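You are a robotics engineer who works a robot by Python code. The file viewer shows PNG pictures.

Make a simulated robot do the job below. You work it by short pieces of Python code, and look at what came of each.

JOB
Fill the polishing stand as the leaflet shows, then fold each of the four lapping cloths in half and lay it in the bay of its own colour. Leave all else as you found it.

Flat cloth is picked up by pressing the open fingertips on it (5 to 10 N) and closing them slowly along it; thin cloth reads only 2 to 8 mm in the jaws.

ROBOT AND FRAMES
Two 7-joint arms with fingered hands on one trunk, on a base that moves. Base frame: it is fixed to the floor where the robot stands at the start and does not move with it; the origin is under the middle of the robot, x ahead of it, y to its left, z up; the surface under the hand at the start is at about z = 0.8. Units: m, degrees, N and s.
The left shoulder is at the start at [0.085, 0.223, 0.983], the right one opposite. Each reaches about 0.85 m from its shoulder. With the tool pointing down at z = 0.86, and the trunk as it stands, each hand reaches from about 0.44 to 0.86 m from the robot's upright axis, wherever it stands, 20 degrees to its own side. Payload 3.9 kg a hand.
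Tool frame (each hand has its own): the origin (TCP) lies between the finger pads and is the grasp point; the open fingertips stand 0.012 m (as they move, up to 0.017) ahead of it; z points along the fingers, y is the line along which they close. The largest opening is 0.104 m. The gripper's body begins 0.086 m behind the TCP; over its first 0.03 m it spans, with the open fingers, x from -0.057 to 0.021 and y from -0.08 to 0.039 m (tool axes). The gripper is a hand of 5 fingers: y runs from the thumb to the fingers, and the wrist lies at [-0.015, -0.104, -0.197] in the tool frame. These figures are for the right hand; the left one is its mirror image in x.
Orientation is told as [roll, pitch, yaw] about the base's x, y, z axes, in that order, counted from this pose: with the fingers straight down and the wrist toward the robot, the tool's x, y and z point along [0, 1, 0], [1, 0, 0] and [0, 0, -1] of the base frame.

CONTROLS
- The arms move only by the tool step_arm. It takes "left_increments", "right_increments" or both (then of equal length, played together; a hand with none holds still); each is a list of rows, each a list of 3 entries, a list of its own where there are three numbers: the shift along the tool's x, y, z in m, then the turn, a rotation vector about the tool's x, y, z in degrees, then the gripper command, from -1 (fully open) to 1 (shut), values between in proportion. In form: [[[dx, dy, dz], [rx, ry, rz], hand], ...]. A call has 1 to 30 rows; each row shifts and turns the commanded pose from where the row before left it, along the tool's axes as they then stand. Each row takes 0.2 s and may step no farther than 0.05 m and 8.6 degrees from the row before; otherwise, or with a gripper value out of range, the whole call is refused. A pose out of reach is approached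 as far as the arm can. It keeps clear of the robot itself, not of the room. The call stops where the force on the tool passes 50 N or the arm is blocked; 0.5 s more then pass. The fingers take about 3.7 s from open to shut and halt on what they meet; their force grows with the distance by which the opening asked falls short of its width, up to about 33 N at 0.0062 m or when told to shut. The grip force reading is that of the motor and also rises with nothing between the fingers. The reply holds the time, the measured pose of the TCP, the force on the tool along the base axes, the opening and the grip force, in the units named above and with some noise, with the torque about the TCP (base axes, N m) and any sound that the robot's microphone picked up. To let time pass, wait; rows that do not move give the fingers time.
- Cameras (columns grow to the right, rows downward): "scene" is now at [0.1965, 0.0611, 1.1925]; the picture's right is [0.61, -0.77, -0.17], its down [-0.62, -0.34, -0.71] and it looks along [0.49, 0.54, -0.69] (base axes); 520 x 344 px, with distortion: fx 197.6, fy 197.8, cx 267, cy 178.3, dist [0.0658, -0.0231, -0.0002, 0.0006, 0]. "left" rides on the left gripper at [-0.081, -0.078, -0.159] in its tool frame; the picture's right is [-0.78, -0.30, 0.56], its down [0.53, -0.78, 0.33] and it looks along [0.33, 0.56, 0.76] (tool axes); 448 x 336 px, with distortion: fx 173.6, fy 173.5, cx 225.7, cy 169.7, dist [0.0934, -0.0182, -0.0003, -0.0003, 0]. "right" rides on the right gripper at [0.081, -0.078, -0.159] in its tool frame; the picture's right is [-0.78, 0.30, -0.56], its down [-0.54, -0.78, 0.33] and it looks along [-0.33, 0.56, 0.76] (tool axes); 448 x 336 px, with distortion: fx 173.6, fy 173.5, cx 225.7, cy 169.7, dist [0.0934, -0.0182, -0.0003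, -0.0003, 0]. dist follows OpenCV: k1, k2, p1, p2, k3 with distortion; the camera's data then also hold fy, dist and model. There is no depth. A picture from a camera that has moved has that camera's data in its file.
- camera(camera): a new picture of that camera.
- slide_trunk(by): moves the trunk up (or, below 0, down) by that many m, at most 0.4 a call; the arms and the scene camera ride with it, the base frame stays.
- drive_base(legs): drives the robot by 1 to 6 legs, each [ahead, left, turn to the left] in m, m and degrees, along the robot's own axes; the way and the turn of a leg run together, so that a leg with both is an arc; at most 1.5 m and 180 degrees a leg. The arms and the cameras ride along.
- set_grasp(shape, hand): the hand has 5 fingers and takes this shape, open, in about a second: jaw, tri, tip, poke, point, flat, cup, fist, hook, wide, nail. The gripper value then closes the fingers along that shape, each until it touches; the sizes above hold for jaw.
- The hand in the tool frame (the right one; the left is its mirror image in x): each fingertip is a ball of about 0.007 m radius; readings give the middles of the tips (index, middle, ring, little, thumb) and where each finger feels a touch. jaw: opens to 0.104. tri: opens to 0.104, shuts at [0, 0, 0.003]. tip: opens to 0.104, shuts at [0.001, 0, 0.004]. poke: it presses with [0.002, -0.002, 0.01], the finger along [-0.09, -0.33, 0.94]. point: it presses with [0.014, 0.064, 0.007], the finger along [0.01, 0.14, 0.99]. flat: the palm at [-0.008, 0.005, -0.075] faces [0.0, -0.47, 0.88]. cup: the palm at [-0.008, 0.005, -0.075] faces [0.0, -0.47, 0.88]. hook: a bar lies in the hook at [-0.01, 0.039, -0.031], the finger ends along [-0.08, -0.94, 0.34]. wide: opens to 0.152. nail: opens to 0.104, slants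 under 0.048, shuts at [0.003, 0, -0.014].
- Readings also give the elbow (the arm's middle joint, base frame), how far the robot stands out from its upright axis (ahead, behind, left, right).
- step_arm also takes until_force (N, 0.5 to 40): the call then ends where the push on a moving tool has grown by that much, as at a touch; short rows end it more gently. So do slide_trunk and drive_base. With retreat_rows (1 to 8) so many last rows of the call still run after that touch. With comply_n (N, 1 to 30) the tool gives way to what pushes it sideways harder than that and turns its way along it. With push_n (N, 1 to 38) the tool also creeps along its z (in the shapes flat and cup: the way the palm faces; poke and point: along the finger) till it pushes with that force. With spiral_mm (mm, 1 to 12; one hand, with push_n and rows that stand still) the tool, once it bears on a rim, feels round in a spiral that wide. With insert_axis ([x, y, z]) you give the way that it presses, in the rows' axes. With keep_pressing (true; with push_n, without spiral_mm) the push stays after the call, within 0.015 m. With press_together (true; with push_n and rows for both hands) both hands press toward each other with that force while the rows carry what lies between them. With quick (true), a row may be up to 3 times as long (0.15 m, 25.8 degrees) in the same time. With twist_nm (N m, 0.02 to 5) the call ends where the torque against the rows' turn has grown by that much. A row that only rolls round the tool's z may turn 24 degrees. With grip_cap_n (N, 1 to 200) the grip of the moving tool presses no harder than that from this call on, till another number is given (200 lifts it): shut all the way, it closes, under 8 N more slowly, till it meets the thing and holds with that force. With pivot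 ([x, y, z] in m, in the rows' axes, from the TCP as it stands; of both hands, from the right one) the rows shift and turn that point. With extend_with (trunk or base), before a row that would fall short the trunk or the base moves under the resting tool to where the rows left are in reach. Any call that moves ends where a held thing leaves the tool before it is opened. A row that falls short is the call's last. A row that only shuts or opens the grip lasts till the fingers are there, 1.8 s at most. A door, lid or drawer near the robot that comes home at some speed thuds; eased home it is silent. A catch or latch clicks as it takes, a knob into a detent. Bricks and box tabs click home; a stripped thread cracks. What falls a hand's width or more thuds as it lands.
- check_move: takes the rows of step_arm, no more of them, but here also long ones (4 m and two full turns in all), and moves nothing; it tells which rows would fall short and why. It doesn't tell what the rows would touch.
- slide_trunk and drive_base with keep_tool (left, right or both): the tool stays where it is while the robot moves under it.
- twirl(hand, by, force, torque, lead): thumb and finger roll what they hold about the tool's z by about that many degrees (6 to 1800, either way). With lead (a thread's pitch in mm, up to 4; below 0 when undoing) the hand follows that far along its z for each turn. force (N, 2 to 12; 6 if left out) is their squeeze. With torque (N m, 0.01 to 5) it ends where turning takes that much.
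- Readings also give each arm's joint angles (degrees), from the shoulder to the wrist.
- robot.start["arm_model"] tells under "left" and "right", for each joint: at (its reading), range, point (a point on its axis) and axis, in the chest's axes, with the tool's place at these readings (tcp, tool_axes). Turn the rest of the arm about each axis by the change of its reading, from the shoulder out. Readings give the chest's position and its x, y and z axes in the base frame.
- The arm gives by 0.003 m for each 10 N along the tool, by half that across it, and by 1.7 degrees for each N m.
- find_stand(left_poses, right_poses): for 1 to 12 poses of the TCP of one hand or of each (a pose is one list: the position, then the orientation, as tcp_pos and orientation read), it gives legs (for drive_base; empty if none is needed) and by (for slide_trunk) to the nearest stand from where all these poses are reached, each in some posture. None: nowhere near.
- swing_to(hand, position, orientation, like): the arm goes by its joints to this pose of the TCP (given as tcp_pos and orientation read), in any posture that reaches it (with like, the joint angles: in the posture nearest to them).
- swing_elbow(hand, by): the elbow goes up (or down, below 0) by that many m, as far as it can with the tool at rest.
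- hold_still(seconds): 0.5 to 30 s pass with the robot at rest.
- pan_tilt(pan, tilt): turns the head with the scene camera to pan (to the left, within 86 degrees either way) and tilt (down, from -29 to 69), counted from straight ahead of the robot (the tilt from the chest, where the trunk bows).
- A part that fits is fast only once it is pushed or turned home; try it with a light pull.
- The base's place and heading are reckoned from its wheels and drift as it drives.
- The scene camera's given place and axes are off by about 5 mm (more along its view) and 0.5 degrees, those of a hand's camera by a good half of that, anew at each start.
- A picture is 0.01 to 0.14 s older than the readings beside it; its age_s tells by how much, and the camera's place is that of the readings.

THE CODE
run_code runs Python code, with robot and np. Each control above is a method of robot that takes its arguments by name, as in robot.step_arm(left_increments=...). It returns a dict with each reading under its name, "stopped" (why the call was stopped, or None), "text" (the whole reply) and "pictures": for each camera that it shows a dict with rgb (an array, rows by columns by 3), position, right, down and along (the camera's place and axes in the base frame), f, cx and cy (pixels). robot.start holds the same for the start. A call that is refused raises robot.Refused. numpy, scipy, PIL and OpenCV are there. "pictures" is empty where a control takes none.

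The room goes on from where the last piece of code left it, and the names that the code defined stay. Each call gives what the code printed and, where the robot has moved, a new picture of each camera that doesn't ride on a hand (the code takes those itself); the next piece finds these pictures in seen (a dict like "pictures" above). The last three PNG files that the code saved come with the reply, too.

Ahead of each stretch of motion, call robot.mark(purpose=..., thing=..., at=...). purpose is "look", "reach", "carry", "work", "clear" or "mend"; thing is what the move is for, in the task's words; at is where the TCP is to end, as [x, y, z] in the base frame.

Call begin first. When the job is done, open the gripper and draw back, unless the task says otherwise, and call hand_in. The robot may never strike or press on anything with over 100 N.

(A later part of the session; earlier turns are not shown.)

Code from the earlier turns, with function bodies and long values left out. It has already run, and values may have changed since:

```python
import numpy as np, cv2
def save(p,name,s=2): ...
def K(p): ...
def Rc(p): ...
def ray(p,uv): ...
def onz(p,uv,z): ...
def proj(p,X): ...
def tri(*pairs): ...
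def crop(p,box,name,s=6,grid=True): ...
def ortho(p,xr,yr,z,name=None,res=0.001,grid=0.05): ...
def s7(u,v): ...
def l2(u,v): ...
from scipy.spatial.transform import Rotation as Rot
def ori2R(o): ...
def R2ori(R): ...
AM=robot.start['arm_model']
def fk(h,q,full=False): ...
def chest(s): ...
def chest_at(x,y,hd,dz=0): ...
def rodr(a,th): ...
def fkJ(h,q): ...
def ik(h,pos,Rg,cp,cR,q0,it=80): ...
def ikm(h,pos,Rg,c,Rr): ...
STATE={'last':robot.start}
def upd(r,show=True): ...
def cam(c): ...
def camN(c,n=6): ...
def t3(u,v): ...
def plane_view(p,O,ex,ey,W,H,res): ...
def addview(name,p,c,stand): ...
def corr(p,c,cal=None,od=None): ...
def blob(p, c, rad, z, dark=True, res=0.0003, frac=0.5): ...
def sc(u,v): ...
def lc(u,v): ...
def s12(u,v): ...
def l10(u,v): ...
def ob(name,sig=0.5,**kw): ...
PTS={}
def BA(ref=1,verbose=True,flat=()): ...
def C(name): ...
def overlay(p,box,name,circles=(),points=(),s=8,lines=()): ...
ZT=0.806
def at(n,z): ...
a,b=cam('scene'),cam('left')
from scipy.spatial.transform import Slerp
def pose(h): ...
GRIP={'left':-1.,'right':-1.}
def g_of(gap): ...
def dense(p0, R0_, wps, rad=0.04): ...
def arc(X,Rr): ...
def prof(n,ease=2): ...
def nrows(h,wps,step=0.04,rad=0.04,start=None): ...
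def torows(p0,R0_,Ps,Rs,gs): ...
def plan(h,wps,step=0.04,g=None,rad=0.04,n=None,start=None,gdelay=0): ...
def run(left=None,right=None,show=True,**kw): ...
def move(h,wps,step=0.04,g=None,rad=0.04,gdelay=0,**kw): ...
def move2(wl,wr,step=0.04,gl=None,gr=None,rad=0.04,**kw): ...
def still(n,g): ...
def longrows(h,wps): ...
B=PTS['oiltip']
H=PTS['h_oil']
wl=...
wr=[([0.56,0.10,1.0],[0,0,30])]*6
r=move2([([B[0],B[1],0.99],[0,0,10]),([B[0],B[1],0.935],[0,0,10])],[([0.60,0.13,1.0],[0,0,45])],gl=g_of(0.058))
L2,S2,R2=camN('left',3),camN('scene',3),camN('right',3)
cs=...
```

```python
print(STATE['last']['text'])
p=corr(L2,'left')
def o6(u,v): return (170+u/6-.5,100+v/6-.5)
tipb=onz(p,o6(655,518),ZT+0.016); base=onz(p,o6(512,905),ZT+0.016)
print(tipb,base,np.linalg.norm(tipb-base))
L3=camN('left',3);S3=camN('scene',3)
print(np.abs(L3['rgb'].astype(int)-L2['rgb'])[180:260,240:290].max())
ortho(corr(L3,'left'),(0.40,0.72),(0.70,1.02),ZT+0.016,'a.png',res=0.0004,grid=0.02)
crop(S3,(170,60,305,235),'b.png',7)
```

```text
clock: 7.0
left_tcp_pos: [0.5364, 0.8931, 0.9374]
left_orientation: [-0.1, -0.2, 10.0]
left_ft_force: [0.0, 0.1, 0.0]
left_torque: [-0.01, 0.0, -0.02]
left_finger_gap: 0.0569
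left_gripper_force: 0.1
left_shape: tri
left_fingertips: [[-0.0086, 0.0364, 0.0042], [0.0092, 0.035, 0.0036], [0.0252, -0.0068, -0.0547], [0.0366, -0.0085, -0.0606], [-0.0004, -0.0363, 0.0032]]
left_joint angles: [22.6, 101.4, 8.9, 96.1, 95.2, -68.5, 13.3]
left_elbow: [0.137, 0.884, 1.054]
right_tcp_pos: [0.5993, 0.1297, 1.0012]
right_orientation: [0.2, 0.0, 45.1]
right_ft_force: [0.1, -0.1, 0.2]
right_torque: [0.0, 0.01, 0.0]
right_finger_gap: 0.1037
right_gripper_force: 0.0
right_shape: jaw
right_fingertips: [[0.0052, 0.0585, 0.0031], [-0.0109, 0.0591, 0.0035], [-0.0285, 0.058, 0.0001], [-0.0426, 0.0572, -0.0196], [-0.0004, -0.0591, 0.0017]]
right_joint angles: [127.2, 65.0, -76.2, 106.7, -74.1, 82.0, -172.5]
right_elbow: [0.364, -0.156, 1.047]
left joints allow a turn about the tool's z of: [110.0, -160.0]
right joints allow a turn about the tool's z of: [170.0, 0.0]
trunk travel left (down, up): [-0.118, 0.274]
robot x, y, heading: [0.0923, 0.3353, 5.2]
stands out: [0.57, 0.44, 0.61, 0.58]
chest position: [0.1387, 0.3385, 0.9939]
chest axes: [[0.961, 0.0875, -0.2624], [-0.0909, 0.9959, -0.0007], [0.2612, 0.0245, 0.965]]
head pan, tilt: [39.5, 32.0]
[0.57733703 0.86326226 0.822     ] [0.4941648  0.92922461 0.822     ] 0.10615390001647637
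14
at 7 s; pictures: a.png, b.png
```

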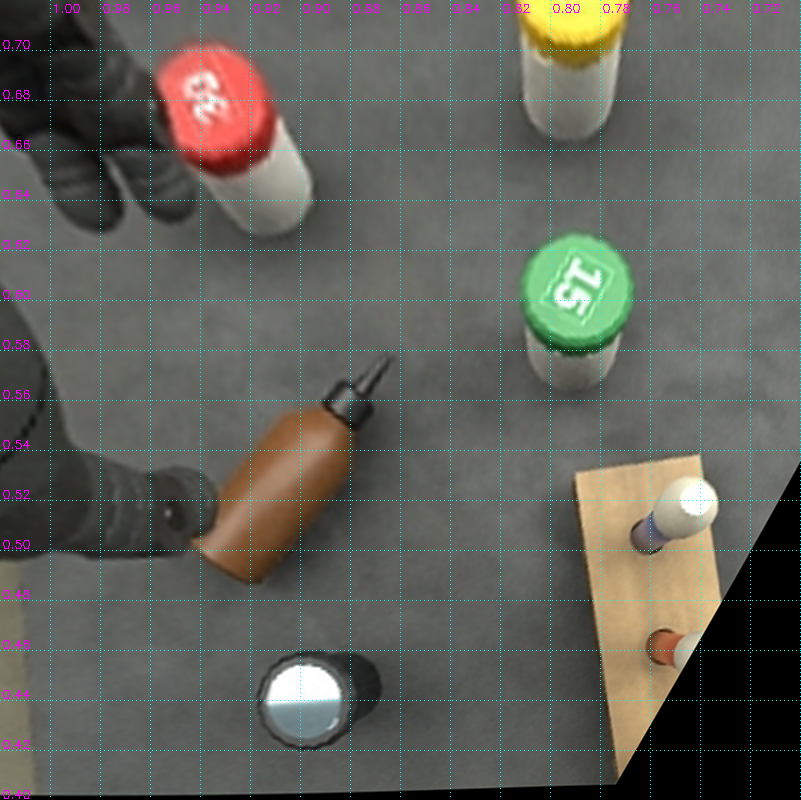

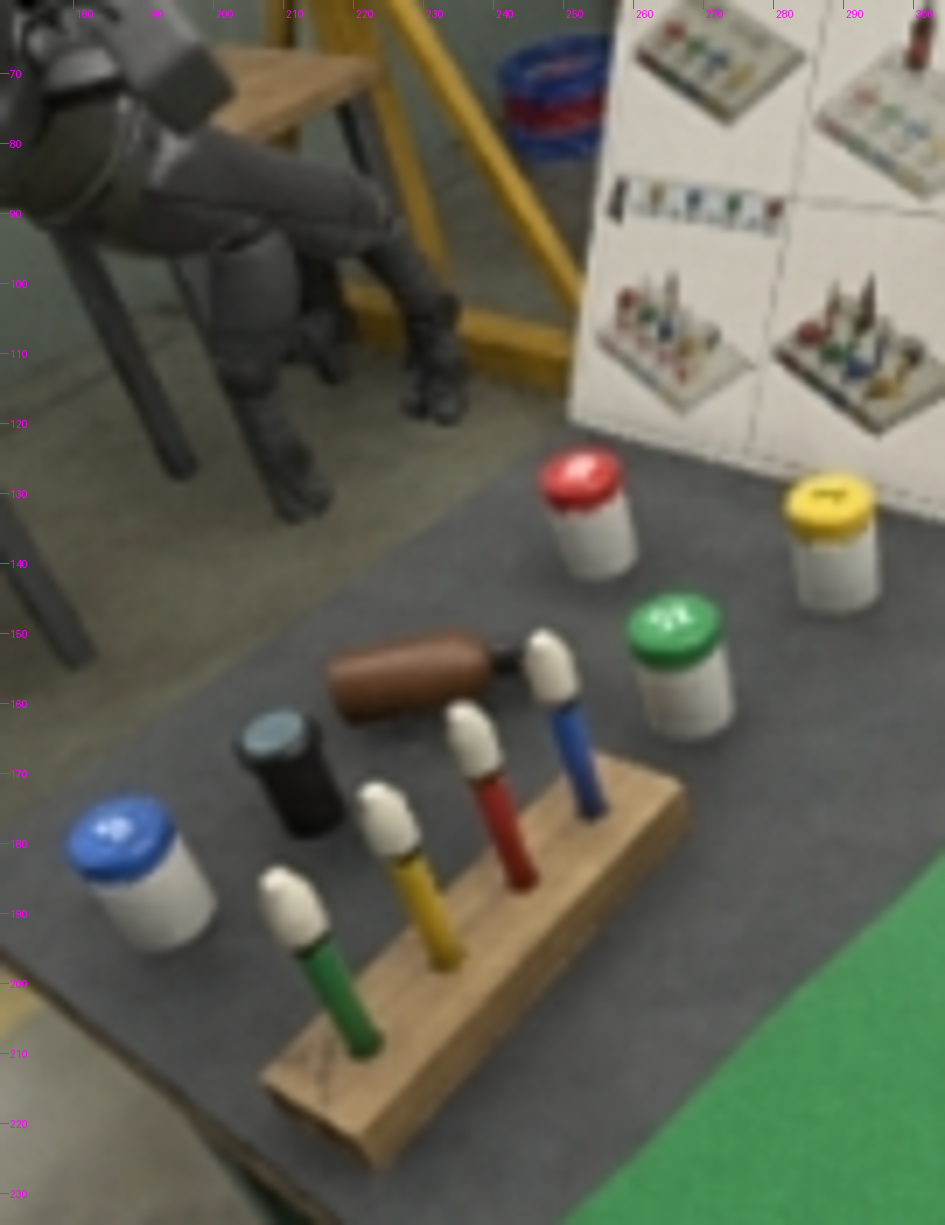

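```python
def circ3(c,ax,rad,n=40):
    ax=np.array(ax,float);ax/=np.linalg.norm(ax);u=np.cross(ax,[0.3,0.1,1.] if abs(ax[2])<.9 else [1.,0,0]);u/=np.linalg.norm(u);v=np.cross(ax,u)
    th=np.linspace(0,2*np.pi,n); return np.array(c)+rad*(np.cos(th)[:,None]*u+np.sin(th)[:,None]*v)
def bottle_lines(b,a): return [circ3(b,a,0.0155),circ3(b+a*0.03,a,0.0155),circ3(b+a*0.06,a,0.0155),circ3(b+a*0.078,a,0.0075),circ3(b+a*0.088,a,0.0075),np.array([b,b+a*0.107])]
aB=(tipb-base)/np.linalg.norm(tipb-base)
overlay(corr(L3,'left'),(220,175,300,265),'a.png',lines=bottle_lines(base,aB),s=10)
overlay(corr(S3,'scene'),(200,135,260,180),'b.png',lines=bottle_lines(base,aB),s=14)
up=np.array([0,0,1.]); th=np.radians(38)
yv=np.cross(up,aB); zv=-np.cos(th)*up-np.sin(th)*aB; Rpick=np.stack([np.cross(yv,zv),yv,zv],1)
Gp=base+aB*0.050; Gp[2]=0.825
def Rplace(psi):
    h=np.array([np.cos(np.radians(psi)),np.sin(np.radians(psi)),0]); y=np.cross(up,h); z=np.cos(th)*h-np.sin(th)*up
    return np.stack([np.cross(y,z),y,z],1)
print(Gp,R2ori(Rpick),R2ori(Rplace(-10)),Rpick.T@aB,Rplace(-10).T@up)
for nm,Pq,Rq in(('pick',Gp,Rpick),('place',np.r_[H[:2],0.86],Rplace(-10))):
    print(nm,'cam',(Pq+Rq@[-0.081,-0.078,-0.159]).round(3),'wrist',(Pq+Rq@[0.015,-0.104,-0.197]).round(3),'knuckle',(Pq+Rq@[0.057,0.04,-0.086]).round(3))
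Rmid=Slerp([0,1],Rot.from_matrix([Rpick,Rplace(-10)]))(0.5).as_matrix()
wl=[(Gp+[0,0,0.06],R2ori(Rpick)),(Gp,R2ori(Rpick)),(Gp+[0,0,0.13],R2ori(Rpick)),([0.66,0.70,0.99],R2ori(Rmid)),([0.78,0.57,0.95],R2ori(Rplace(-10))),([H[0],H[1],0.90],R2ori(Rplace(-10))),([H[0],H[1],0.86],R2ori(Rplace(-10)))]
print(robot.check_move(left_increments=longrows('left',wl))['text'])
c,Rr=chest(STATE['last']); q=np.array(STATE['last']['left_joint angles']); pp,RR=pose('left')
for w in wl:
    X,Rs,_=dense(pp,RR,[w])
    for i in range(0,600,60): q,e=ik('left',X[i+59],Rs[i+59].as_matrix(),c,Rr,q)
    pp,RR=np.array(w[0]),ori2R(w[1]); print(q.round(),round(e,4),(c+Rr@fkJ('left',q)[3][3]).round(3))
```

```text
[0.53334011 0.8981554  0.825     ] [38.         0.        51.5827194] [-52.   0.  80.] [-7.88010754e-01 -1.78280249e-17 -6.15661475e-01] [-0.78801075  0.         -0.61566148]
pick cam [0.612 0.737 0.9  ] wrist [0.554 0.749 0.989] knuckle [0.564 0.925 0.928]
place cam [0.741 0.501 1.022] wrist [0.649 0.491 0.969] knuckle [0.734 0.622 0.868]
left hand would fall short: row 5, 6, 7 (row 5: joint 2 at its end (1 is at the shoulder); short by 0.016 m and 4.0 degrees; another posture of the arm reaches the last pose; with extend_with the robot looks for a place from which the rows are in reach)
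left fingertips at the last pose, as now bent (base frame): [[0.843, 0.599, 0.862], [0.832, 0.601, 0.849], [0.77, 0.569, 0.872], [0.757, 0.57, 0.866], [0.825, 0.528, 0.856]]
[-17. 139.  12.  98.  81. -80.  68.] 0.0 [0.287 0.785 1.187]
[-25. 139.  12.  99.  77. -77.  75.] 0.0001 [0.31  0.79  1.164]
[-10. 141.  13.  94.  86. -84.  59.] 0.0002 [0.266 0.776 1.208]
[-22. 144.  46.  94.  87. -86. 106.] 0.0 [0.314 0.758 1.195]
[-63. 144. 101.  99.  33. -95. 147.] 0.0168 [0.409 0.763 1.045]
[-63. 144.  87.  93.  36. -90. 156.] 0.1636 [0.41  0.762 1.04 ]
[-63. 144.  71.  94.  37. -70. 163.] 0.0458 [0.41  0.763 1.035]
at 7 s; pictures: scene, a.png, b.png
```

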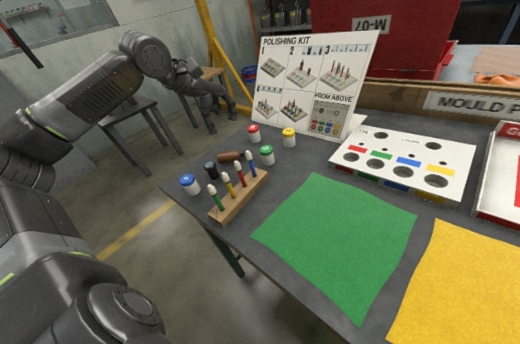

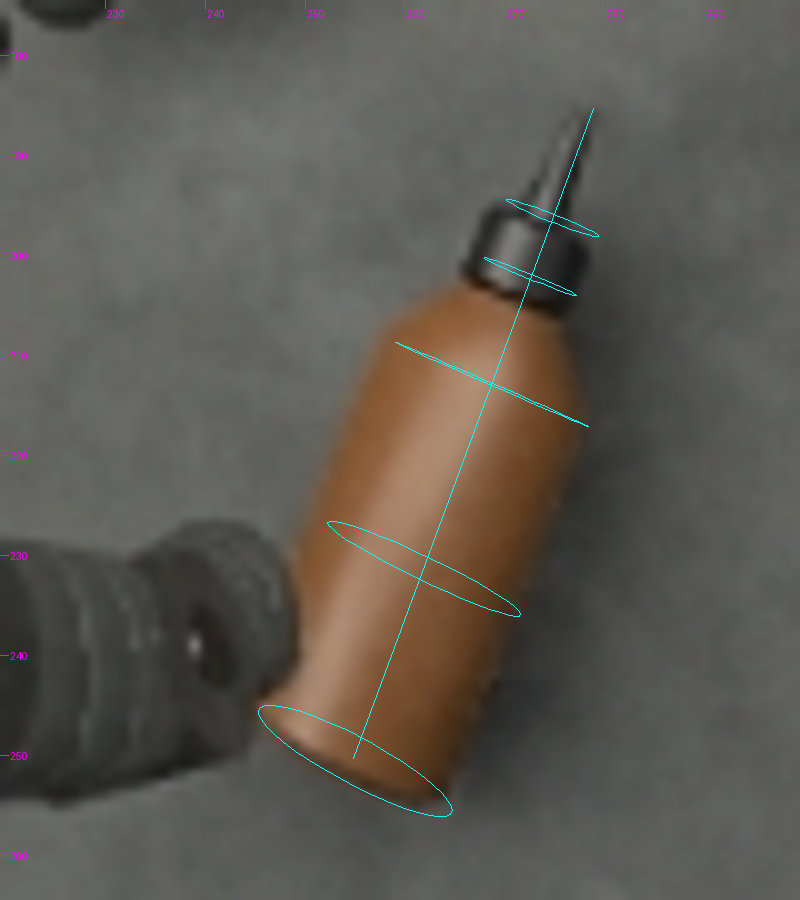

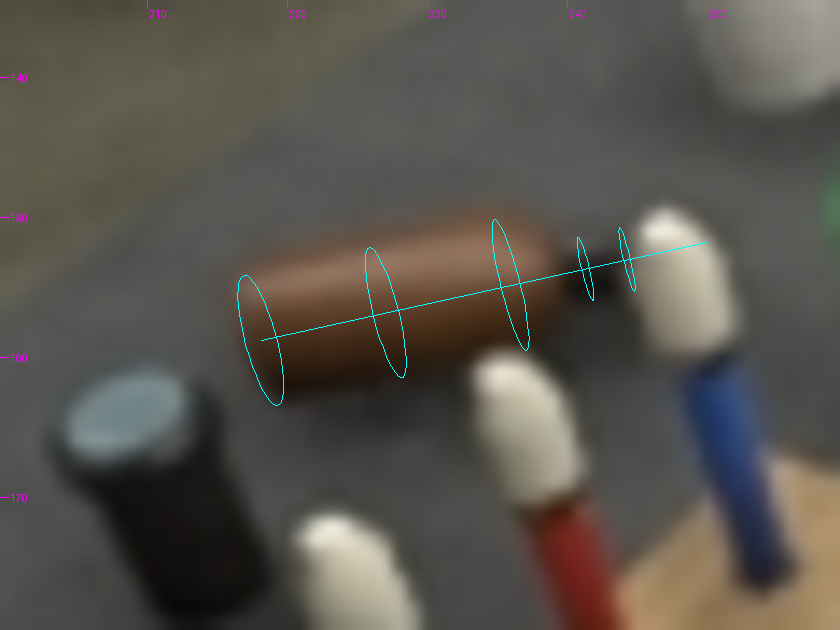

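```python
rng=np.random.default_rng(0)
def allik(h,pos,Rg,n=60,ch=None):
    c,Rr=ch or chest(STATE['last']); rg=np.array(AM[h]['range']); out=[]
    for i in range(n):
        q,e=ik(h,pos,Rg,c,Rr,rng.uniform(rg[:,0],rg[:,1]))
        if e<5e-4 and not any(np.abs(q-o[0]).max()<12 for o in out): out.append((q,c+Rr@fkJ(h,q)[3][3]))
    return sorted(out,key=lambda o:(o[0][5]>0,o[0][0]))
for nm,Pq,Rq in (('pick',Gp,Rpick),('place',np.r_[H[:2],0.86],Rplace(-10)),('place-25',np.r_[H[:2],0.86],Rplace(-25))):
    print(nm)
    for q,el in allik('left',Pq,Rq,120): print('  ',q.round(),el.round(3))
```

```text
pick
   [ -63.  114.   76.   99.   48. -108.   59.] [0.276 0.866 1.01 ]
   [ -44.  118.   50.   99.   57. -100.   65.] [0.28  0.857 1.059]
   [-26. 135.  16.  99.  75. -80.  74.] [0.304 0.803 1.151]
   [  56.   16.   12.   99.  -45. -110.  -15.] [0.368 0.676 0.762]
   [ 64.  -2.  30.  99. -65. -92. -27.] [0.412 0.582 0.78 ]
   [ 72. -14.  45.  99. -76. -78. -32.] [0.438 0.524 0.822]
   [ 112.   67.  -98.   99.   46. -110.   58.] [0.276 0.867 1.   ]
   [ 132.  -20.  124.   99. -159.  -21.    4.] [0.449 0.493 1.114]
   [ 133.   63. -125.   99.   55. -102.   64.] [0.279 0.859 1.05 ]
   [140. -13. 137.  99. 160. -21.  38.] [0.432 0.529 1.159]
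   [ 145.   57. -144.   99.   63.  -94.   69.] [0.285 0.844 1.091]
   [145.  -7. 144.  99. 139. -25.  55.] [0.419 0.555 1.18 ]
   [ -33.  124.   33.   99. -115.   92. -110.] [0.287 0.84  1.1  ]
   [ -27.  132.   20.   99. -108.   84. -107.] [0.298 0.815 1.137]
   [ -23.  144.    6.   99.  -98.   71. -104.] [0.319 0.769 1.18 ]
   [ 56.  18.  10.  99. 137. 112. 167.] [0.363 0.687 0.763]
   [ 59.   7.  21.  99. 125. 102. 158.] [0.39  0.63  0.764]
   [ 66.  -6.  35.  99. 111.  88. 151.] [0.421 0.561 0.792]
   [ 80. -20.  56.  99.  96.  68. 146.] [0.452 0.494 0.861]
   [ 105.   67.  -89.   99. -138.  112. -125.] [0.276 0.868 0.984]
   [ 134.  -18.  127.   99.   10.   20. -167.] [0.445 0.501 1.126]
   [ 144.   -8.  143.   99.  -39.   24. -127.] [0.42  0.552 1.178]
   [ 145.   57. -144.   99. -117.   94. -111.] [0.286 0.844 1.092]
place
   [ 62. -19.   2.  83. -45. -75.  88.] [0.406 0.479 0.788]
   [ 66.   1. -22.  83. -24. -87. 106.] [0.421 0.583 0.792]
   [ 73.  12. -40.  83.  -9. -91. 120.] [0.431 0.646 0.826]
   [105.  26. -92.  83.  29. -85. 155.] [0.446 0.716 0.983]
   [ 119.   23. -114.   83.   42.  -77.  166.] [0.446 0.702 1.048]
   [ 62. -19.   2.  83. 135.  75. -92.] [0.406 0.479 0.788]
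   [ 68.   5. -28.  83. 161.  89. -70.] [0.425 0.606 0.801]
   [  94.   25.  -76.   83. -161.   89.  -35.] [0.444 0.711 0.933]
   [ 108.   26.  -97.   83. -148.   83.  -23.] [0.446 0.715 0.997]
   [ 119.   23. -114.   83. -138.   77.  -14.] [0.446 0.702 1.049]
   [ 135.   10. -144.   83. -119.   59.    1.] [0.439 0.635 1.134]
place-25
   [ 61.  -2.  -9.  88. -16. -78.  84.] [0.407 0.569 0.773]
   [ 62. -20.  11.  88. -30. -70.  66.] [0.403 0.477 0.786]
   [ 68.  15. -31.  88.  -1. -81. 104.] [0.412 0.661 0.804]
   [ 79.  27. -53.  88.  13. -79. 122.] [0.416 0.722 0.866]
   [ 90.  32. -70.  88.  21. -75. 133.] [0.419 0.746 0.917]
   [103.  34. -89.  88.  29. -70. 144.] [0.421 0.755 0.972]
   [ 113.   33. -104.   88.   35.  -66.  152.] [0.422 0.751 1.017]
   [ 125.   29. -123.   88.   42.  -58.  163.] [0.423 0.73  1.075]
   [  61.   -6.   -5.   88.  161.   76. -100.] [0.406 0.551 0.772]
   [  61.  -18.    9.   88.  151.   71. -113.] [0.403 0.484 0.783]
   [  88.   32.  -67.   88. -160.   76.  -49.] [0.419 0.743 0.907]
   [ 111.   34. -101.   88. -146.   67.  -30.] [0.422 0.752 1.008]
   [ 121.   31. -116.   88. -141.   61.  -21.] [0.423 0.739 1.054]
   [ 136.   19. -144.   88. -132.   47.   -3.] [0.423 0.681 1.134]
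at 7 s; pictures: none, as the robot has not moved
```

```python
def simswing(h,q1,n=10):
    c,Rr=chest(STATE['last']); q0=np.array(STATE['last'][h+'_joint angles'])
    for t in np.linspace(0,1,n+1):
        q=q0+t*(np.array(q1)-q0); p,Rt,_,pts=fkJ(h,q); p=c+Rr@p; Rt=Rr@Rt
        print('%.1f'%t,'tcp',p.round(3),'ori',R2ori(Rt).round(),'cam',(p+Rt@[-0.081*(1 if h=='left' else -1),-0.078,-0.159]).round(3),'elbow',(c+Rr@pts[3]).round(3))
c,Rr=chest(STATE['last'])
pre=Gp-0.07*Rpick[:,2]+[0,0,0.03]
for seed in ([133,63,-125,99,55,-102,64],[120,66,-108,99,50,-106,60]):
    q1,e=ik('left',pre,Rpick,c,Rr,seed); print(pre,q1.round(),e); simswing('left',q1)
```

```text
[0.56710632 0.87137605 0.91016075] [ 138.   55. -121.   91.   61. -108.   58.] 3.4236252401407496e-06
0.0 tcp [0.535 0.891 0.94 ] ori [ 0. -0. 10.] cam [0.472 0.798 1.098] elbow [0.137 0.882 1.055]
0.1 tcp [0.517 0.906 0.899] ori [-3.  5. 16.] cam [0.475 0.819 1.069] elbow [0.133 0.887 1.026]
0.2 tcp [0.509 0.904 0.86 ] ori [-6. 10. 20.] cam [0.487 0.827 1.037] elbow [0.139 0.89  1.   ]
0.3 tcp [0.51  0.892 0.826] ori [-6. 15. 23.] cam [0.507 0.821 1.008] elbow [0.155 0.89  0.978]
0.4 tcp [0.518 0.873 0.802] ori [-5. 20. 25.] cam [0.531 0.805 0.983] elbow [0.179 0.889 0.964]
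0.5 tcp [0.529 0.854 0.788] ori [-1. 23. 27.] cam [0.558 0.78  0.966] elbow [0.207 0.885 0.96 ]
0.6 tcp [0.542 0.839 0.786] ori [ 5. 24. 30.] cam [0.583 0.752 0.955] elbow [0.237 0.88  0.966]
0.7 tcp [0.554 0.832 0.796] ori [14. 23. 35.] cam [0.605 0.726 0.952] elbow [0.265 0.872 0.983]
0.8 tcp [0.564 0.836 0.82 ] ori [23. 19. 40.] cam [0.623 0.708 0.954] elbow [0.288 0.862 1.01 ]
0.9 tcp [0.569 0.849 0.858] ori [31. 11. 46.] cam [0.636 0.701 0.965] elbow [0.303 0.849 1.045]
1.0 tcp [0.567 0.871 0.91 ] ori [38. -0. 52.] cam [0.645 0.71  0.986] elbow [0.307 0.835 1.086]
[0.56710632 0.87137605 0.91016075] [ 131.   57. -111.   91.   56. -112.   55.] 1.451566790870519e-05
0.0 tcp [0.535 0.891 0.94 ] ori [ 0. -0. 10.] cam [0.472 0.798 1.098] elbow [0.137 0.882 1.055]
0.1 tcp [0.516 0.908 0.902] ori [-2.  5. 16.] cam [0.475 0.819 1.07 ] elbow [0.133 0.887 1.028]
0.2 tcp [0.507 0.91  0.865] ori [-4. 10. 21.] cam [0.486 0.828 1.04 ] elbow [0.138 0.889 1.002]
0.3 tcp [0.505 0.902 0.833] ori [-4. 15. 24.] cam [0.503 0.825 1.012] elbow [0.153 0.89  0.98 ]
0.4 tcp [0.511 0.888 0.809] ori [-2. 19. 26.] cam [0.526 0.811 0.988] elbow [0.174 0.889 0.966]
0.5 tcp [0.521 0.872 0.796] ori [ 2. 22. 29.] cam [0.551 0.79  0.97 ] elbow [0.201 0.886 0.959]
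0.6 tcp [0.534 0.859 0.793] ori [ 8. 23. 32.] cam [0.576 0.765 0.959] elbow [0.229 0.881 0.962]
0.7 tcp [0.546 0.851 0.803] ori [15. 22. 36.] cam [0.599 0.741 0.955] elbow [0.257 0.874 0.975]
0.8 tcp [0.557 0.851 0.825] ori [24. 18. 41.] cam [0.618 0.721 0.957] elbow [0.281 0.865 0.997]
0.9 tcp [0.565 0.858 0.861] ori [31. 10. 46.] cam [0.634 0.71  0.967] elbow [0.3   0.854 1.028]
1.0 tcp [0.567 0.871 0.91 ] ori [38. -0. 52.] cam [0.645 0.71  0.986] elbow [0.31  0.841 1.064]
at 7 s; pictures: none, as the robot has not moved
```

```python
def selfmotion(h,q,pos,Rg,sgn,n=40,st=5):
    c,Rr=chest(STATE['last']); q=np.array(q,float); prev=None
    for i in range(n):
        J=fkJ(h,q)[2]; v=np.linalg.svd(J)[2][-1]
        if prev is None: v=v*np.sign(v[0])*sgn
        elif v@prev<0: v=-v
        prev=v; q,e=ik(h,pos,Rg,c,Rr,q+v*st)
        if i%3==2: print(q.round(),round(e,4),(c+Rr@fkJ(h,q)[3][3]).round(3))
selfmotion('left',STATE['last']['left_joint angles'],*pose('left'),1,n=45)
```

```text
[ 24. 108.   0.  96. 102. -61.  12.] 0.0 [0.131 0.873 1.088]
[ 23. 115.  -6.  96. 110. -53.   9.] 0.0 [0.129 0.858 1.124]
[ 21. 122. -11.  96. 119. -47.   5.] 0.0 [0.132 0.84  1.157]
[ 19. 128. -15.  96. 129. -41.  -0.] 0.0 [0.139 0.821 1.185]
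[ 16. 134. -19.  96. 139. -36.  -7.] 0.0 [0.149 0.803 1.208]
[ 14. 139. -22.  96. 150. -33. -15.] 0.0 [0.16  0.786 1.225]
[ 11. 143. -25.  96. 161. -31. -23.] 0.0 [0.172 0.769 1.238]
[ 11. 143. -25.  96. 161. -31. -23.] 0.0 [0.172 0.769 1.238]
[ 11. 143. -25.  96. 161. -31. -23.] 0.0 [0.172 0.769 1.238]
[ 11. 143. -25.  96. 161. -31. -23.] 0.0 [0.172 0.769 1.238]
[ 11. 143. -25.  96. 161. -31. -23.] 0.0 [0.172 0.769 1.238]
[ 11. 143. -25.  96. 161. -31. -23.] 0.0 [0.172 0.769 1.238]
[ 11. 143. -25.  96. 161. -31. -23.] 0.0 [0.172 0.769 1.238]
[ 11. 143. -25.  96. 161. -31. -23.] 0.0 [0.172 0.769 1.238]
[ 11. 143. -25.  96. 161. -31. -23.] 0.0 [0.172 0.769 1.238]
at 7 s; pictures: none, as the robot has not moved
```

```python
selfmotion('left',STATE['last']['left_joint angles'],*pose('left'),-1,n=60)
```

```text
[ 15.  97.  20.  96.  91. -73.  13.] 0.0 [0.145 0.887 1.032]
[  6.  95.  31.  96.  89. -75.  13.] 0.0 [0.149 0.888 1.021]
[ -3.  94.  42.  96.  88. -77.  13.] 0.0002 [0.152 0.889 1.014]
[-14.  93.  53.  96.  87. -78.  13.] 0.0003 [0.154 0.889 1.01 ]
[-24.  93.  64.  96.  87. -78.  13.] 0.0002 [0.155 0.89  1.007]
[-34.  93.  75.  96.  86. -79.  13.] 0.0001 [0.156 0.89  1.004]
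[-44.  93.  86.  96.  86. -79.  13.] 0.0002 [0.158 0.89  1.001]
[-55.  93.  97.  96.  85. -80.  13.] 0.0 [0.159 0.89  0.999]
[-63.  93. 105.  96.  85. -80.  13.] 0.0 [0.16  0.89  0.997]
[-63.  93. 105.  96.  85. -80.  13.] 0.0 [0.16  0.89  0.997]
[-63.  93. 105.  96.  85. -80.  13.] 0.0 [0.16  0.89  0.997]
[-63.  93. 105.  96.  85. -80.  13.] 0.0 [0.16  0.89  0.997]
[-63.  93. 105.  96.  85. -80.  13.] 0.0 [0.16  0.89  0.997]
[-63.  93. 105.  96.  85. -80.  13.] 0.0 [0.16  0.89  0.997]
[-63.  93. 105.  96.  85. -80.  13.] 0.0 [0.16  0.89  0.997]
[-63.  93. 105.  96.  85. -80.  13.] 0.0 [0.16  0.89  0.997]
[-63.  93. 105.  96.  85. -80.  13.] 0.0 [0.16  0.89  0.997]
[-63.  93. 105.  96.  85. -80.  13.] 0.0 [0.16  0.89  0.997]
[-63.  93. 105.  96.  85. -80.  13.] 0.0 [0.16  0.89  0.997]
[-63.  93. 105.  96.  85. -80.  13.] 0.0 [0.16  0.89  0.997]
at 7 s; pictures: none, as the robot has not moved
```

```python
c,Rr=chest(STATE['last']); q0=np.array(STATE['last']['left_joint angles']); p0,Rn=pose('left')
def swingstat(h,q0,q1):
    zs=[]
    for t in np.linspace(0,1,21):
        p,Rt,_,_=fkJ(h,q0+t*(q1-q0)); zs.append(c+Rr@p)
    zs=np.array(zs); return zs[:,2].min(),zs[:,2].max()
for f in (0,0.3,0.6,1.0):
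  for z in (0.94,0.98):
    Rg=Slerp([0,1],Rot.from_matrix([Rn,Rpick]))(f).as_matrix(); pg=np.r_[(p0+f*(pre-p0))[:2],z]
    for j1 in (110,130):
        q1,e=ik('left',pg,Rg,c,Rr,[j1,80-15*f,35-j1-20*f,95,85-25*f,-80-25*f,13+45*f])
        print(f,z,q1.round(),round(e,4),np.round(swingstat('left',q0,q1),3))
# rows only: pick here, then carry by way of the near side
for via in ([0.56,0.74,1.0],[0.52,0.70,1.0],[0.55,0.65,0.99]):
  for Rv in (Rmid,Rplace(-25)):
    wl=[(Gp+[0,0,0.06],R2ori(Rpick)),(Gp,R2ori(Rpick)),(Gp+[0,0,0.13],R2ori(Rpick)),(via,R2ori(Rv)),([0.78,0.57,0.95],R2ori(Rplace(-15))),([H[0],H[1],0.90],R2ori(Rplace(-15))),([H[0],H[1],0.86],R2ori(Rplace(-15)))]
    print(via,robot.check_move(left_increments=longrows('left',wl))['text'].split('\n')[0][:150])
```

```text
0 0.94 [114.  87. -71.  95.  85. -81.  13.] 0.0001 [0.922 0.94 ]
0 0.94 [134.  87. -92.  95.  86. -80.  13.] 0.0001 [0.917 0.94 ]
0 0.98 [118.  83. -69.  91.  84. -88.  12.] 0.0 [0.935 0.98 ]
0 0.98 [137.  84. -90.  91.  87. -86.  12.] 0.0 [0.929 0.98 ]
0.3 0.94 [118.  80. -76.  99.  69. -93.  28.] 0.0 [0.9  0.94]
0.3 0.94 [137.  80. -97.  99.  72. -89.  29.] 0.0001 [0.893 0.94 ]
0.3 0.98 [123.  76. -74.  95.  70. -98.  25.] 0.0001 [0.913 0.98 ]
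0.3 0.98 [140.  77. -95.  95.  73. -94.  26.] 0.0 [0.905 0.98 ]
0.6 0.94 [ 122.   71.  -84.   98.   58. -105.   38.] 0.0 [0.867 0.94 ]
0.6 0.94 [ 138.   70. -104.   98.   63. -100.   41.] 0.0003 [0.858 0.94 ]
0.6 0.98 [ 126.   68.  -82.   94.   58. -109.   34.] 0.0 [0.88 0.98]
0.6 0.98 [ 141.   68. -102.   94.   65. -103.   37.] 0.0 [0.871 0.98 ]
1.0 0.94 [ 140.   54. -119.   89.   62. -110.   54.] 0.0 [0.798 0.94 ]
1.0 0.94 [ 137.   55. -115.   89.   59. -112.   53.] 0.0 [0.801 0.94 ]
1.0 0.98 [ 144.   52. -119.   86.   63. -112.   50.] 0.0 [0.81 0.98]
1.0 0.98 [ 145.   52. -121.   86.   64. -111.   50.] 0.0001 [0.809 0.98 ]
[0.56, 0.74, 1.0] left hand would fall short: row 6, 7 (row 6: joint 1, 2 at its end (1 is at the shoulder); short by 0.052 m and 0.0 degrees; another posture of the ar
[0.56, 0.74, 1.0] left hand would fall short: row 6, 7 (row 6: joint 1, 2 at its end (1 is at the shoulder); short by 0.052 m and 0.0 degrees; another posture of the ar
[0.52, 0.7, 1.0] left hand would fall short: row 6, 7 (row 6: joint 1, 2 at its end (1 is at the shoulder); short by 0.052 m and 0.0 degrees; another posture of the ar
[0.52, 0.7, 1.0] left hand would fall short: row 6, 7 (row 6: joint 1, 2 at its end (1 is at the shoulder); short by 0.052 m and 0.0 degrees; another posture of the ar
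[0.55, 0.65, 0.99] left hand would fall short: row 6, 7 (row 6: joint 1, 2 at its end (1 is at the shoulder); short by 0.055 m and 0.0 degrees; another posture of the ar
[0.55, 0.65, 0.99] left hand would fall short: row 6, 7 (row 6: joint 1, 2 at its end (1 is at the shoulder); short by 0.052 m and 0.0 degrees; another posture of the ar
at 7 s; pictures: scene
```

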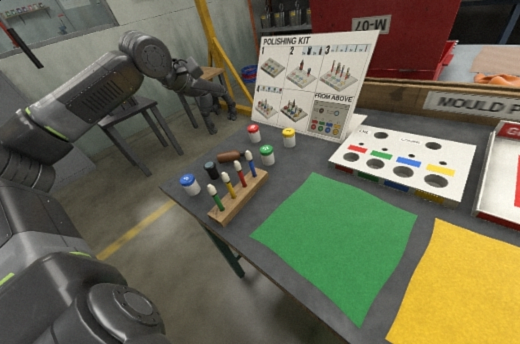

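```python
f=0.3;Rg=Slerp([0,1],Rot.from_matrix([Rn,Rpick]))(f).as_matrix(); pg=np.r_[(p0+f*(pre-p0))[:2],0.955]
q1,e=ik('left',pg,Rg,c,Rr,[118,78,-78,97,70,-95,27]); print(q1.round(),swingstat('left',q0,q1))
robot.mark(purpose="mend",thing="oil bottle",at=[float(a) for a in Gp])
r=upd(robot.swing_to(hand='left',position=[float(a) for a in pg],orientation=[float(a) for a in R2ori(Rg)],like=[float(a) for a in q1]))
wl=[(Gp-0.05*Rpick[:,2]+[0,0,0.015],R2ori(Rpick)),(Gp,R2ori(Rpick)),(Gp+[0,0,0.13],R2ori(Rpick)),([0.66,0.70,0.99],R2ori(Rmid)),([0.78,0.57,0.95],R2ori(Rplace(-15))),([H[0],H[1],0.90],R2ori(Rplace(-15))),([H[0],H[1],0.86],R2ori(Rplace(-15)))]
print(robot.check_move(left_increments=longrows('left',wl))['text'])
L4=camN('left',3)
overlay(corr(L4,'left'),(180,140,330,300),'a.png',lines=bottle_lines(base,aB),s=6)
```

```text
[120.  78. -76.  98.  69. -95.  27.] (np.float64(0.9050224333465875), np.float64(0.9549685026533657))
stopped: None t 10.8
left pos [0.5453 0.8867 0.9557] ori [11.4, 2.7, 22.2] F [-1.0, 0.3, 0.1] gap 0.0569 gf 0.1 q [116.9, 78.2, -70.8, 98.4, 68.6, -96.4, 26.2]
right pos [0.5992 0.129  1.0008] ori [0.3, 0.0, 45.1] F [0.1, -0.1, 0.1] gap 0.1037 gf 0.1 q [126.7, 65.0, -75.0, 106.7, -74.3, 82.7, -172.3]
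every row is in reach
left fingertips at the last pose, as now bent (base frame): [[0.847, 0.598, 0.865], [0.836, 0.601, 0.852], [0.771, 0.573, 0.875], [0.759, 0.576, 0.869], [0.822, 0.529, 0.859]]
at 11 s; pictures: scene, a.png
```

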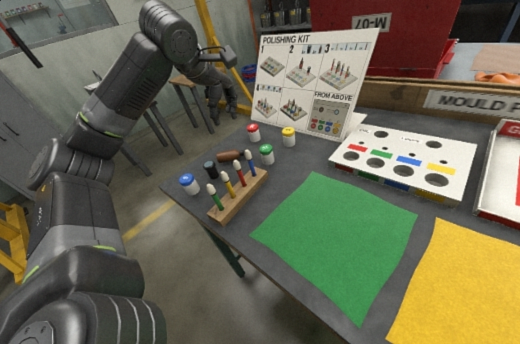

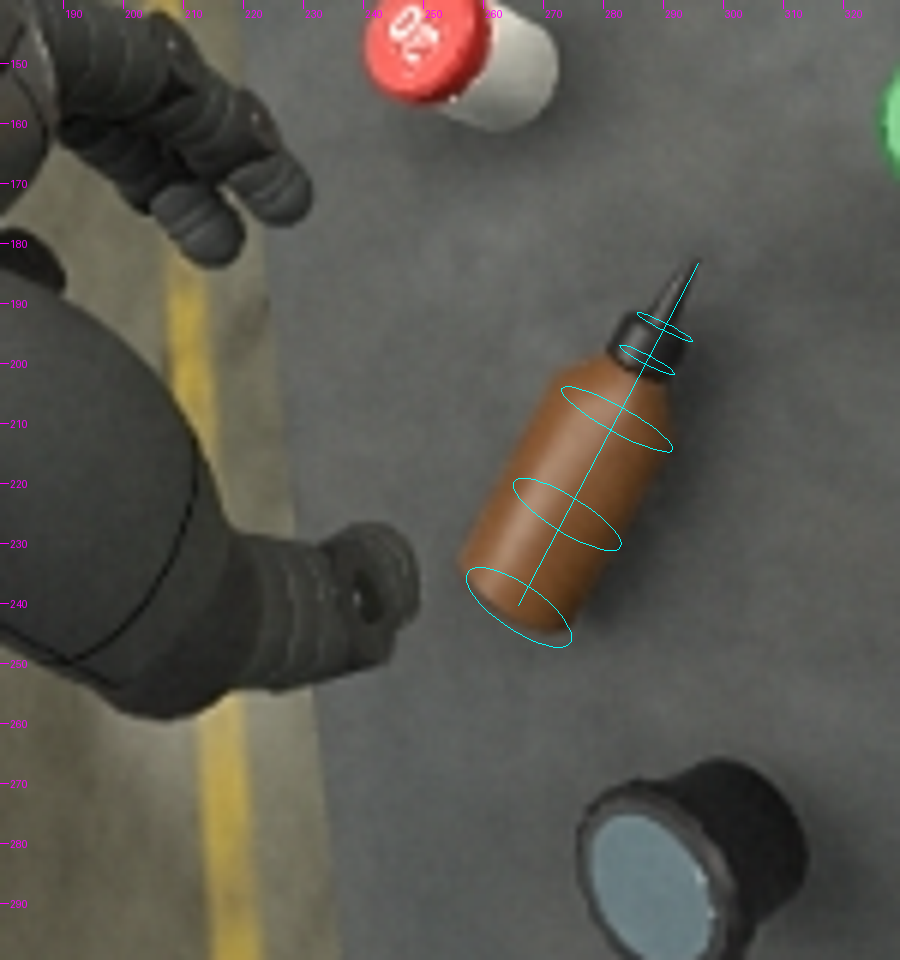

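```python
base=base+0.0015*yv+0.0015*aB
Gp=base+aB*0.049; Gp[2]=0.825
robot.mark(purpose="mend",thing="oil bottle",at=[float(a) for a in Gp])
r=move('left',[(Gp-0.025*Rpick[:,2]+[0,0,0.04],Rpick),(Gp+[0,0,0.018],Rpick)],step=0.03,rad=0.02)
L5=camN('left',3);S5=cam('scene')
overlay(corr(L5,'left'),(150,110,320,290),'a.png',lines=bottle_lines(base,aB),points=[Gp],s=6)
crop(S5,(150,60,330,235),'b.png',6)
```

```text
stopped: None t 13.5
  left [0.5344 0.8985 0.8419] [37.9, 0.3, 51.7] F [-2.7, 0.1, 0.6] gap 0.0569 gf 0.3 q [ 110.   67.  -92.   99.   44. -113.   54.]
  | left joints allow a turn about the tool's z of: [130.0, -50.0]
at 13 s; pictures: scene, a.png, b.png
```

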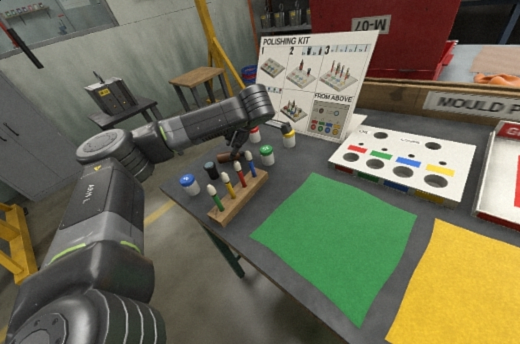

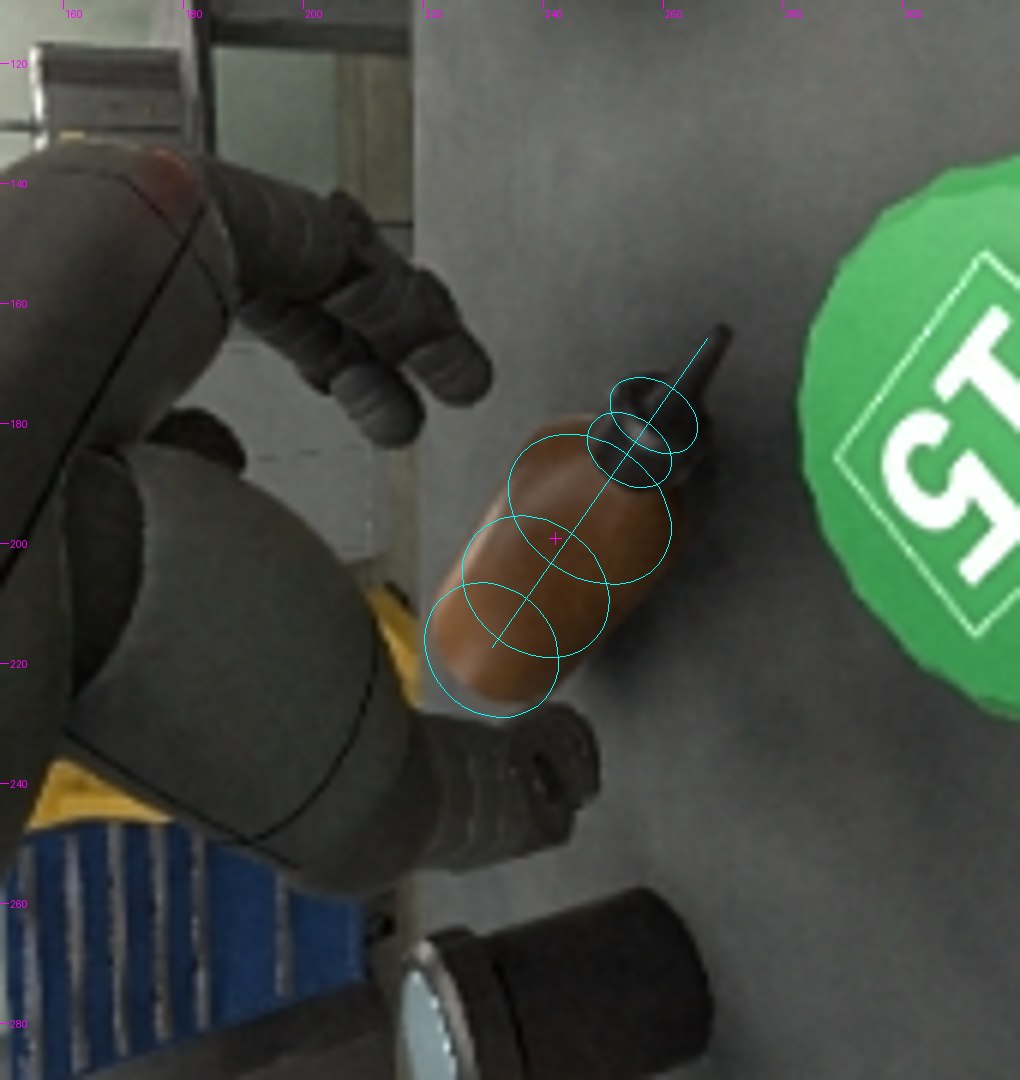

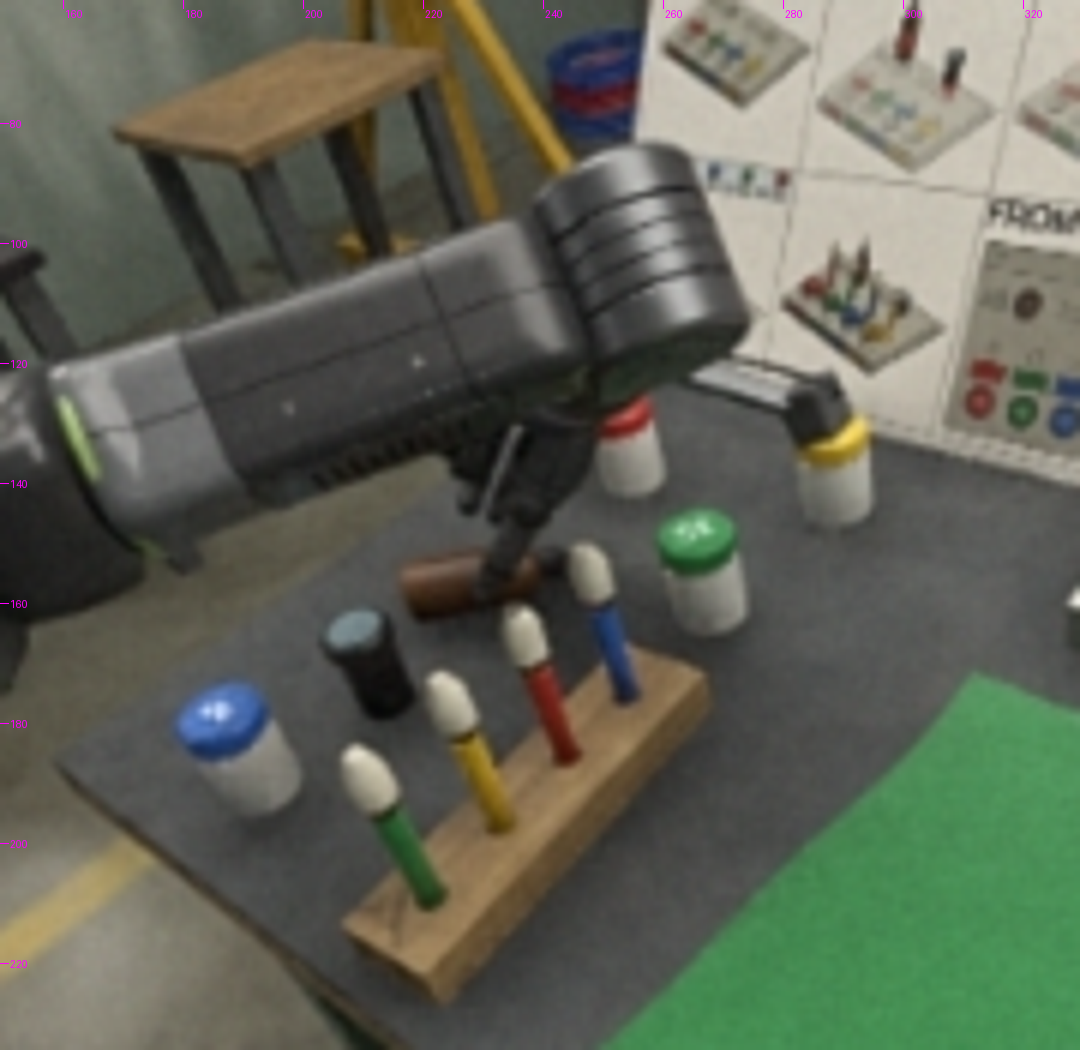

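```python
Gp2=Gp+0.001*aB; Gp2[2]=0.8245
r=move('left',[(Gp2,Rpick)],step=0.006,until_force=4)
r=run(left=still(2,1.0),grip_cap_n=8)
print(r['text'])
L6=camN('left',3)
overlay(corr(L6,'left'),(150,110,320,290),'a.png',lines=bottle_lines(base,aB),points=[Gp],s=6)
```

```text
stopped: None t 14.8
  left [0.5354 0.898  0.8244] [37.9, -0.1, 51.7] F [-2.8, 0.2, 0.7] gap 0.0569 gf 0.1 q [ 108.   67.  -92.   99.   44. -111.   56.]
  | left joints allow a turn about the tool's z of: [140.0, -50.0]
stopped: None t 17.5
  left [0.5356 0.8977 0.8252] [37.8, -0.1, 51.7] F [-2.6, 0.1, 2.4] gap 0.0254 gf 7.0 q [ 108.   67.  -92.   99.   44. -112.   56.]
  | left_touch: [[-0.0091, 0.0148, 0.0054], [0.0067, 0.0136, 0.0061], -, -, [-0.0019, -0.0174, 0.0049]]
  | left joints allow a turn about the tool's z of: [140.0, -50.0]
clock: 17.5
left_tcp_pos: [0.5356, 0.8977, 0.8252]
left_orientation: [37.8, -0.1, 51.7]
left_ft_force: [-2.6, 0.1, 2.4]
left_mean force: [-2.59, 0.21, 1.25]
left_torque: [-0.09, -0.33, -0.26]
left_finger_gap: 0.0254
left_gripper_force: 7.0
left_shape: tri
left_fingertips: [[-0.0088, 0.0197, 0.0039], [0.009, 0.0178, 0.0033], [0.0251, -0.0073, -0.0615], [0.0363, -0.007, -0.0677], [-0.0002, -0.0226, 0.0028]]
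left_touch: [[-0.0091, 0.0148, 0.0054], [0.0067, 0.0136, 0.0061], -, -, [-0.0019, -0.0174, 0.0049]]
left_joint angles: [107.8, 66.6, -92.1, 99.2, 43.6, -111.5, 56.4]
left_elbow: [0.276, 0.868, 0.991]
right_tcp_pos: [0.5992, 0.1286, 1.0007]
right_orientation: [0.3, -0.1, 45.1]
right_ft_force: [0.0, 0.0, 0.0]
right_mean force: [0.01, 0.06, 0.02]
right_torque: [0.0, 0.01, -0.01]
right_finger_gap: 0.1037
right_gripper_force: 0.1
right_shape: jaw
right_fingertips: [[0.0052, 0.0585, 0.0031], [-0.0109, 0.0591, 0.0035], [-0.0285, 0.058, 0.0001], [-0.0426, 0.0572, -0.0196], [-0.0004, -0.0591, 0.0017]]
right_joint angles: [126.3, 65.1, -75.2, 106.9, -74.4, 82.4, -172.4]
right_elbow: [0.365, -0.156, 1.045]
left joints allow a turn about the tool's z of: [140.0, -50.0]
trunk travel left (down, up): [-0.118, 0.274]
robot x, y, heading: [0.0923, 0.3353, 5.2]
stands out: [0.57, 0.44, 0.58, 0.58]
chest position: [0.1393, 0.3379, 0.9942]
chest axes: [[0.9609, 0.0877, -0.2626], [-0.0909, 0.9959, -0.0001], [0.2615, 0.024, 0.9649]]
head pan, tilt: [39.5, 32.0]
at 18 s; pictures: scene, a.png
```

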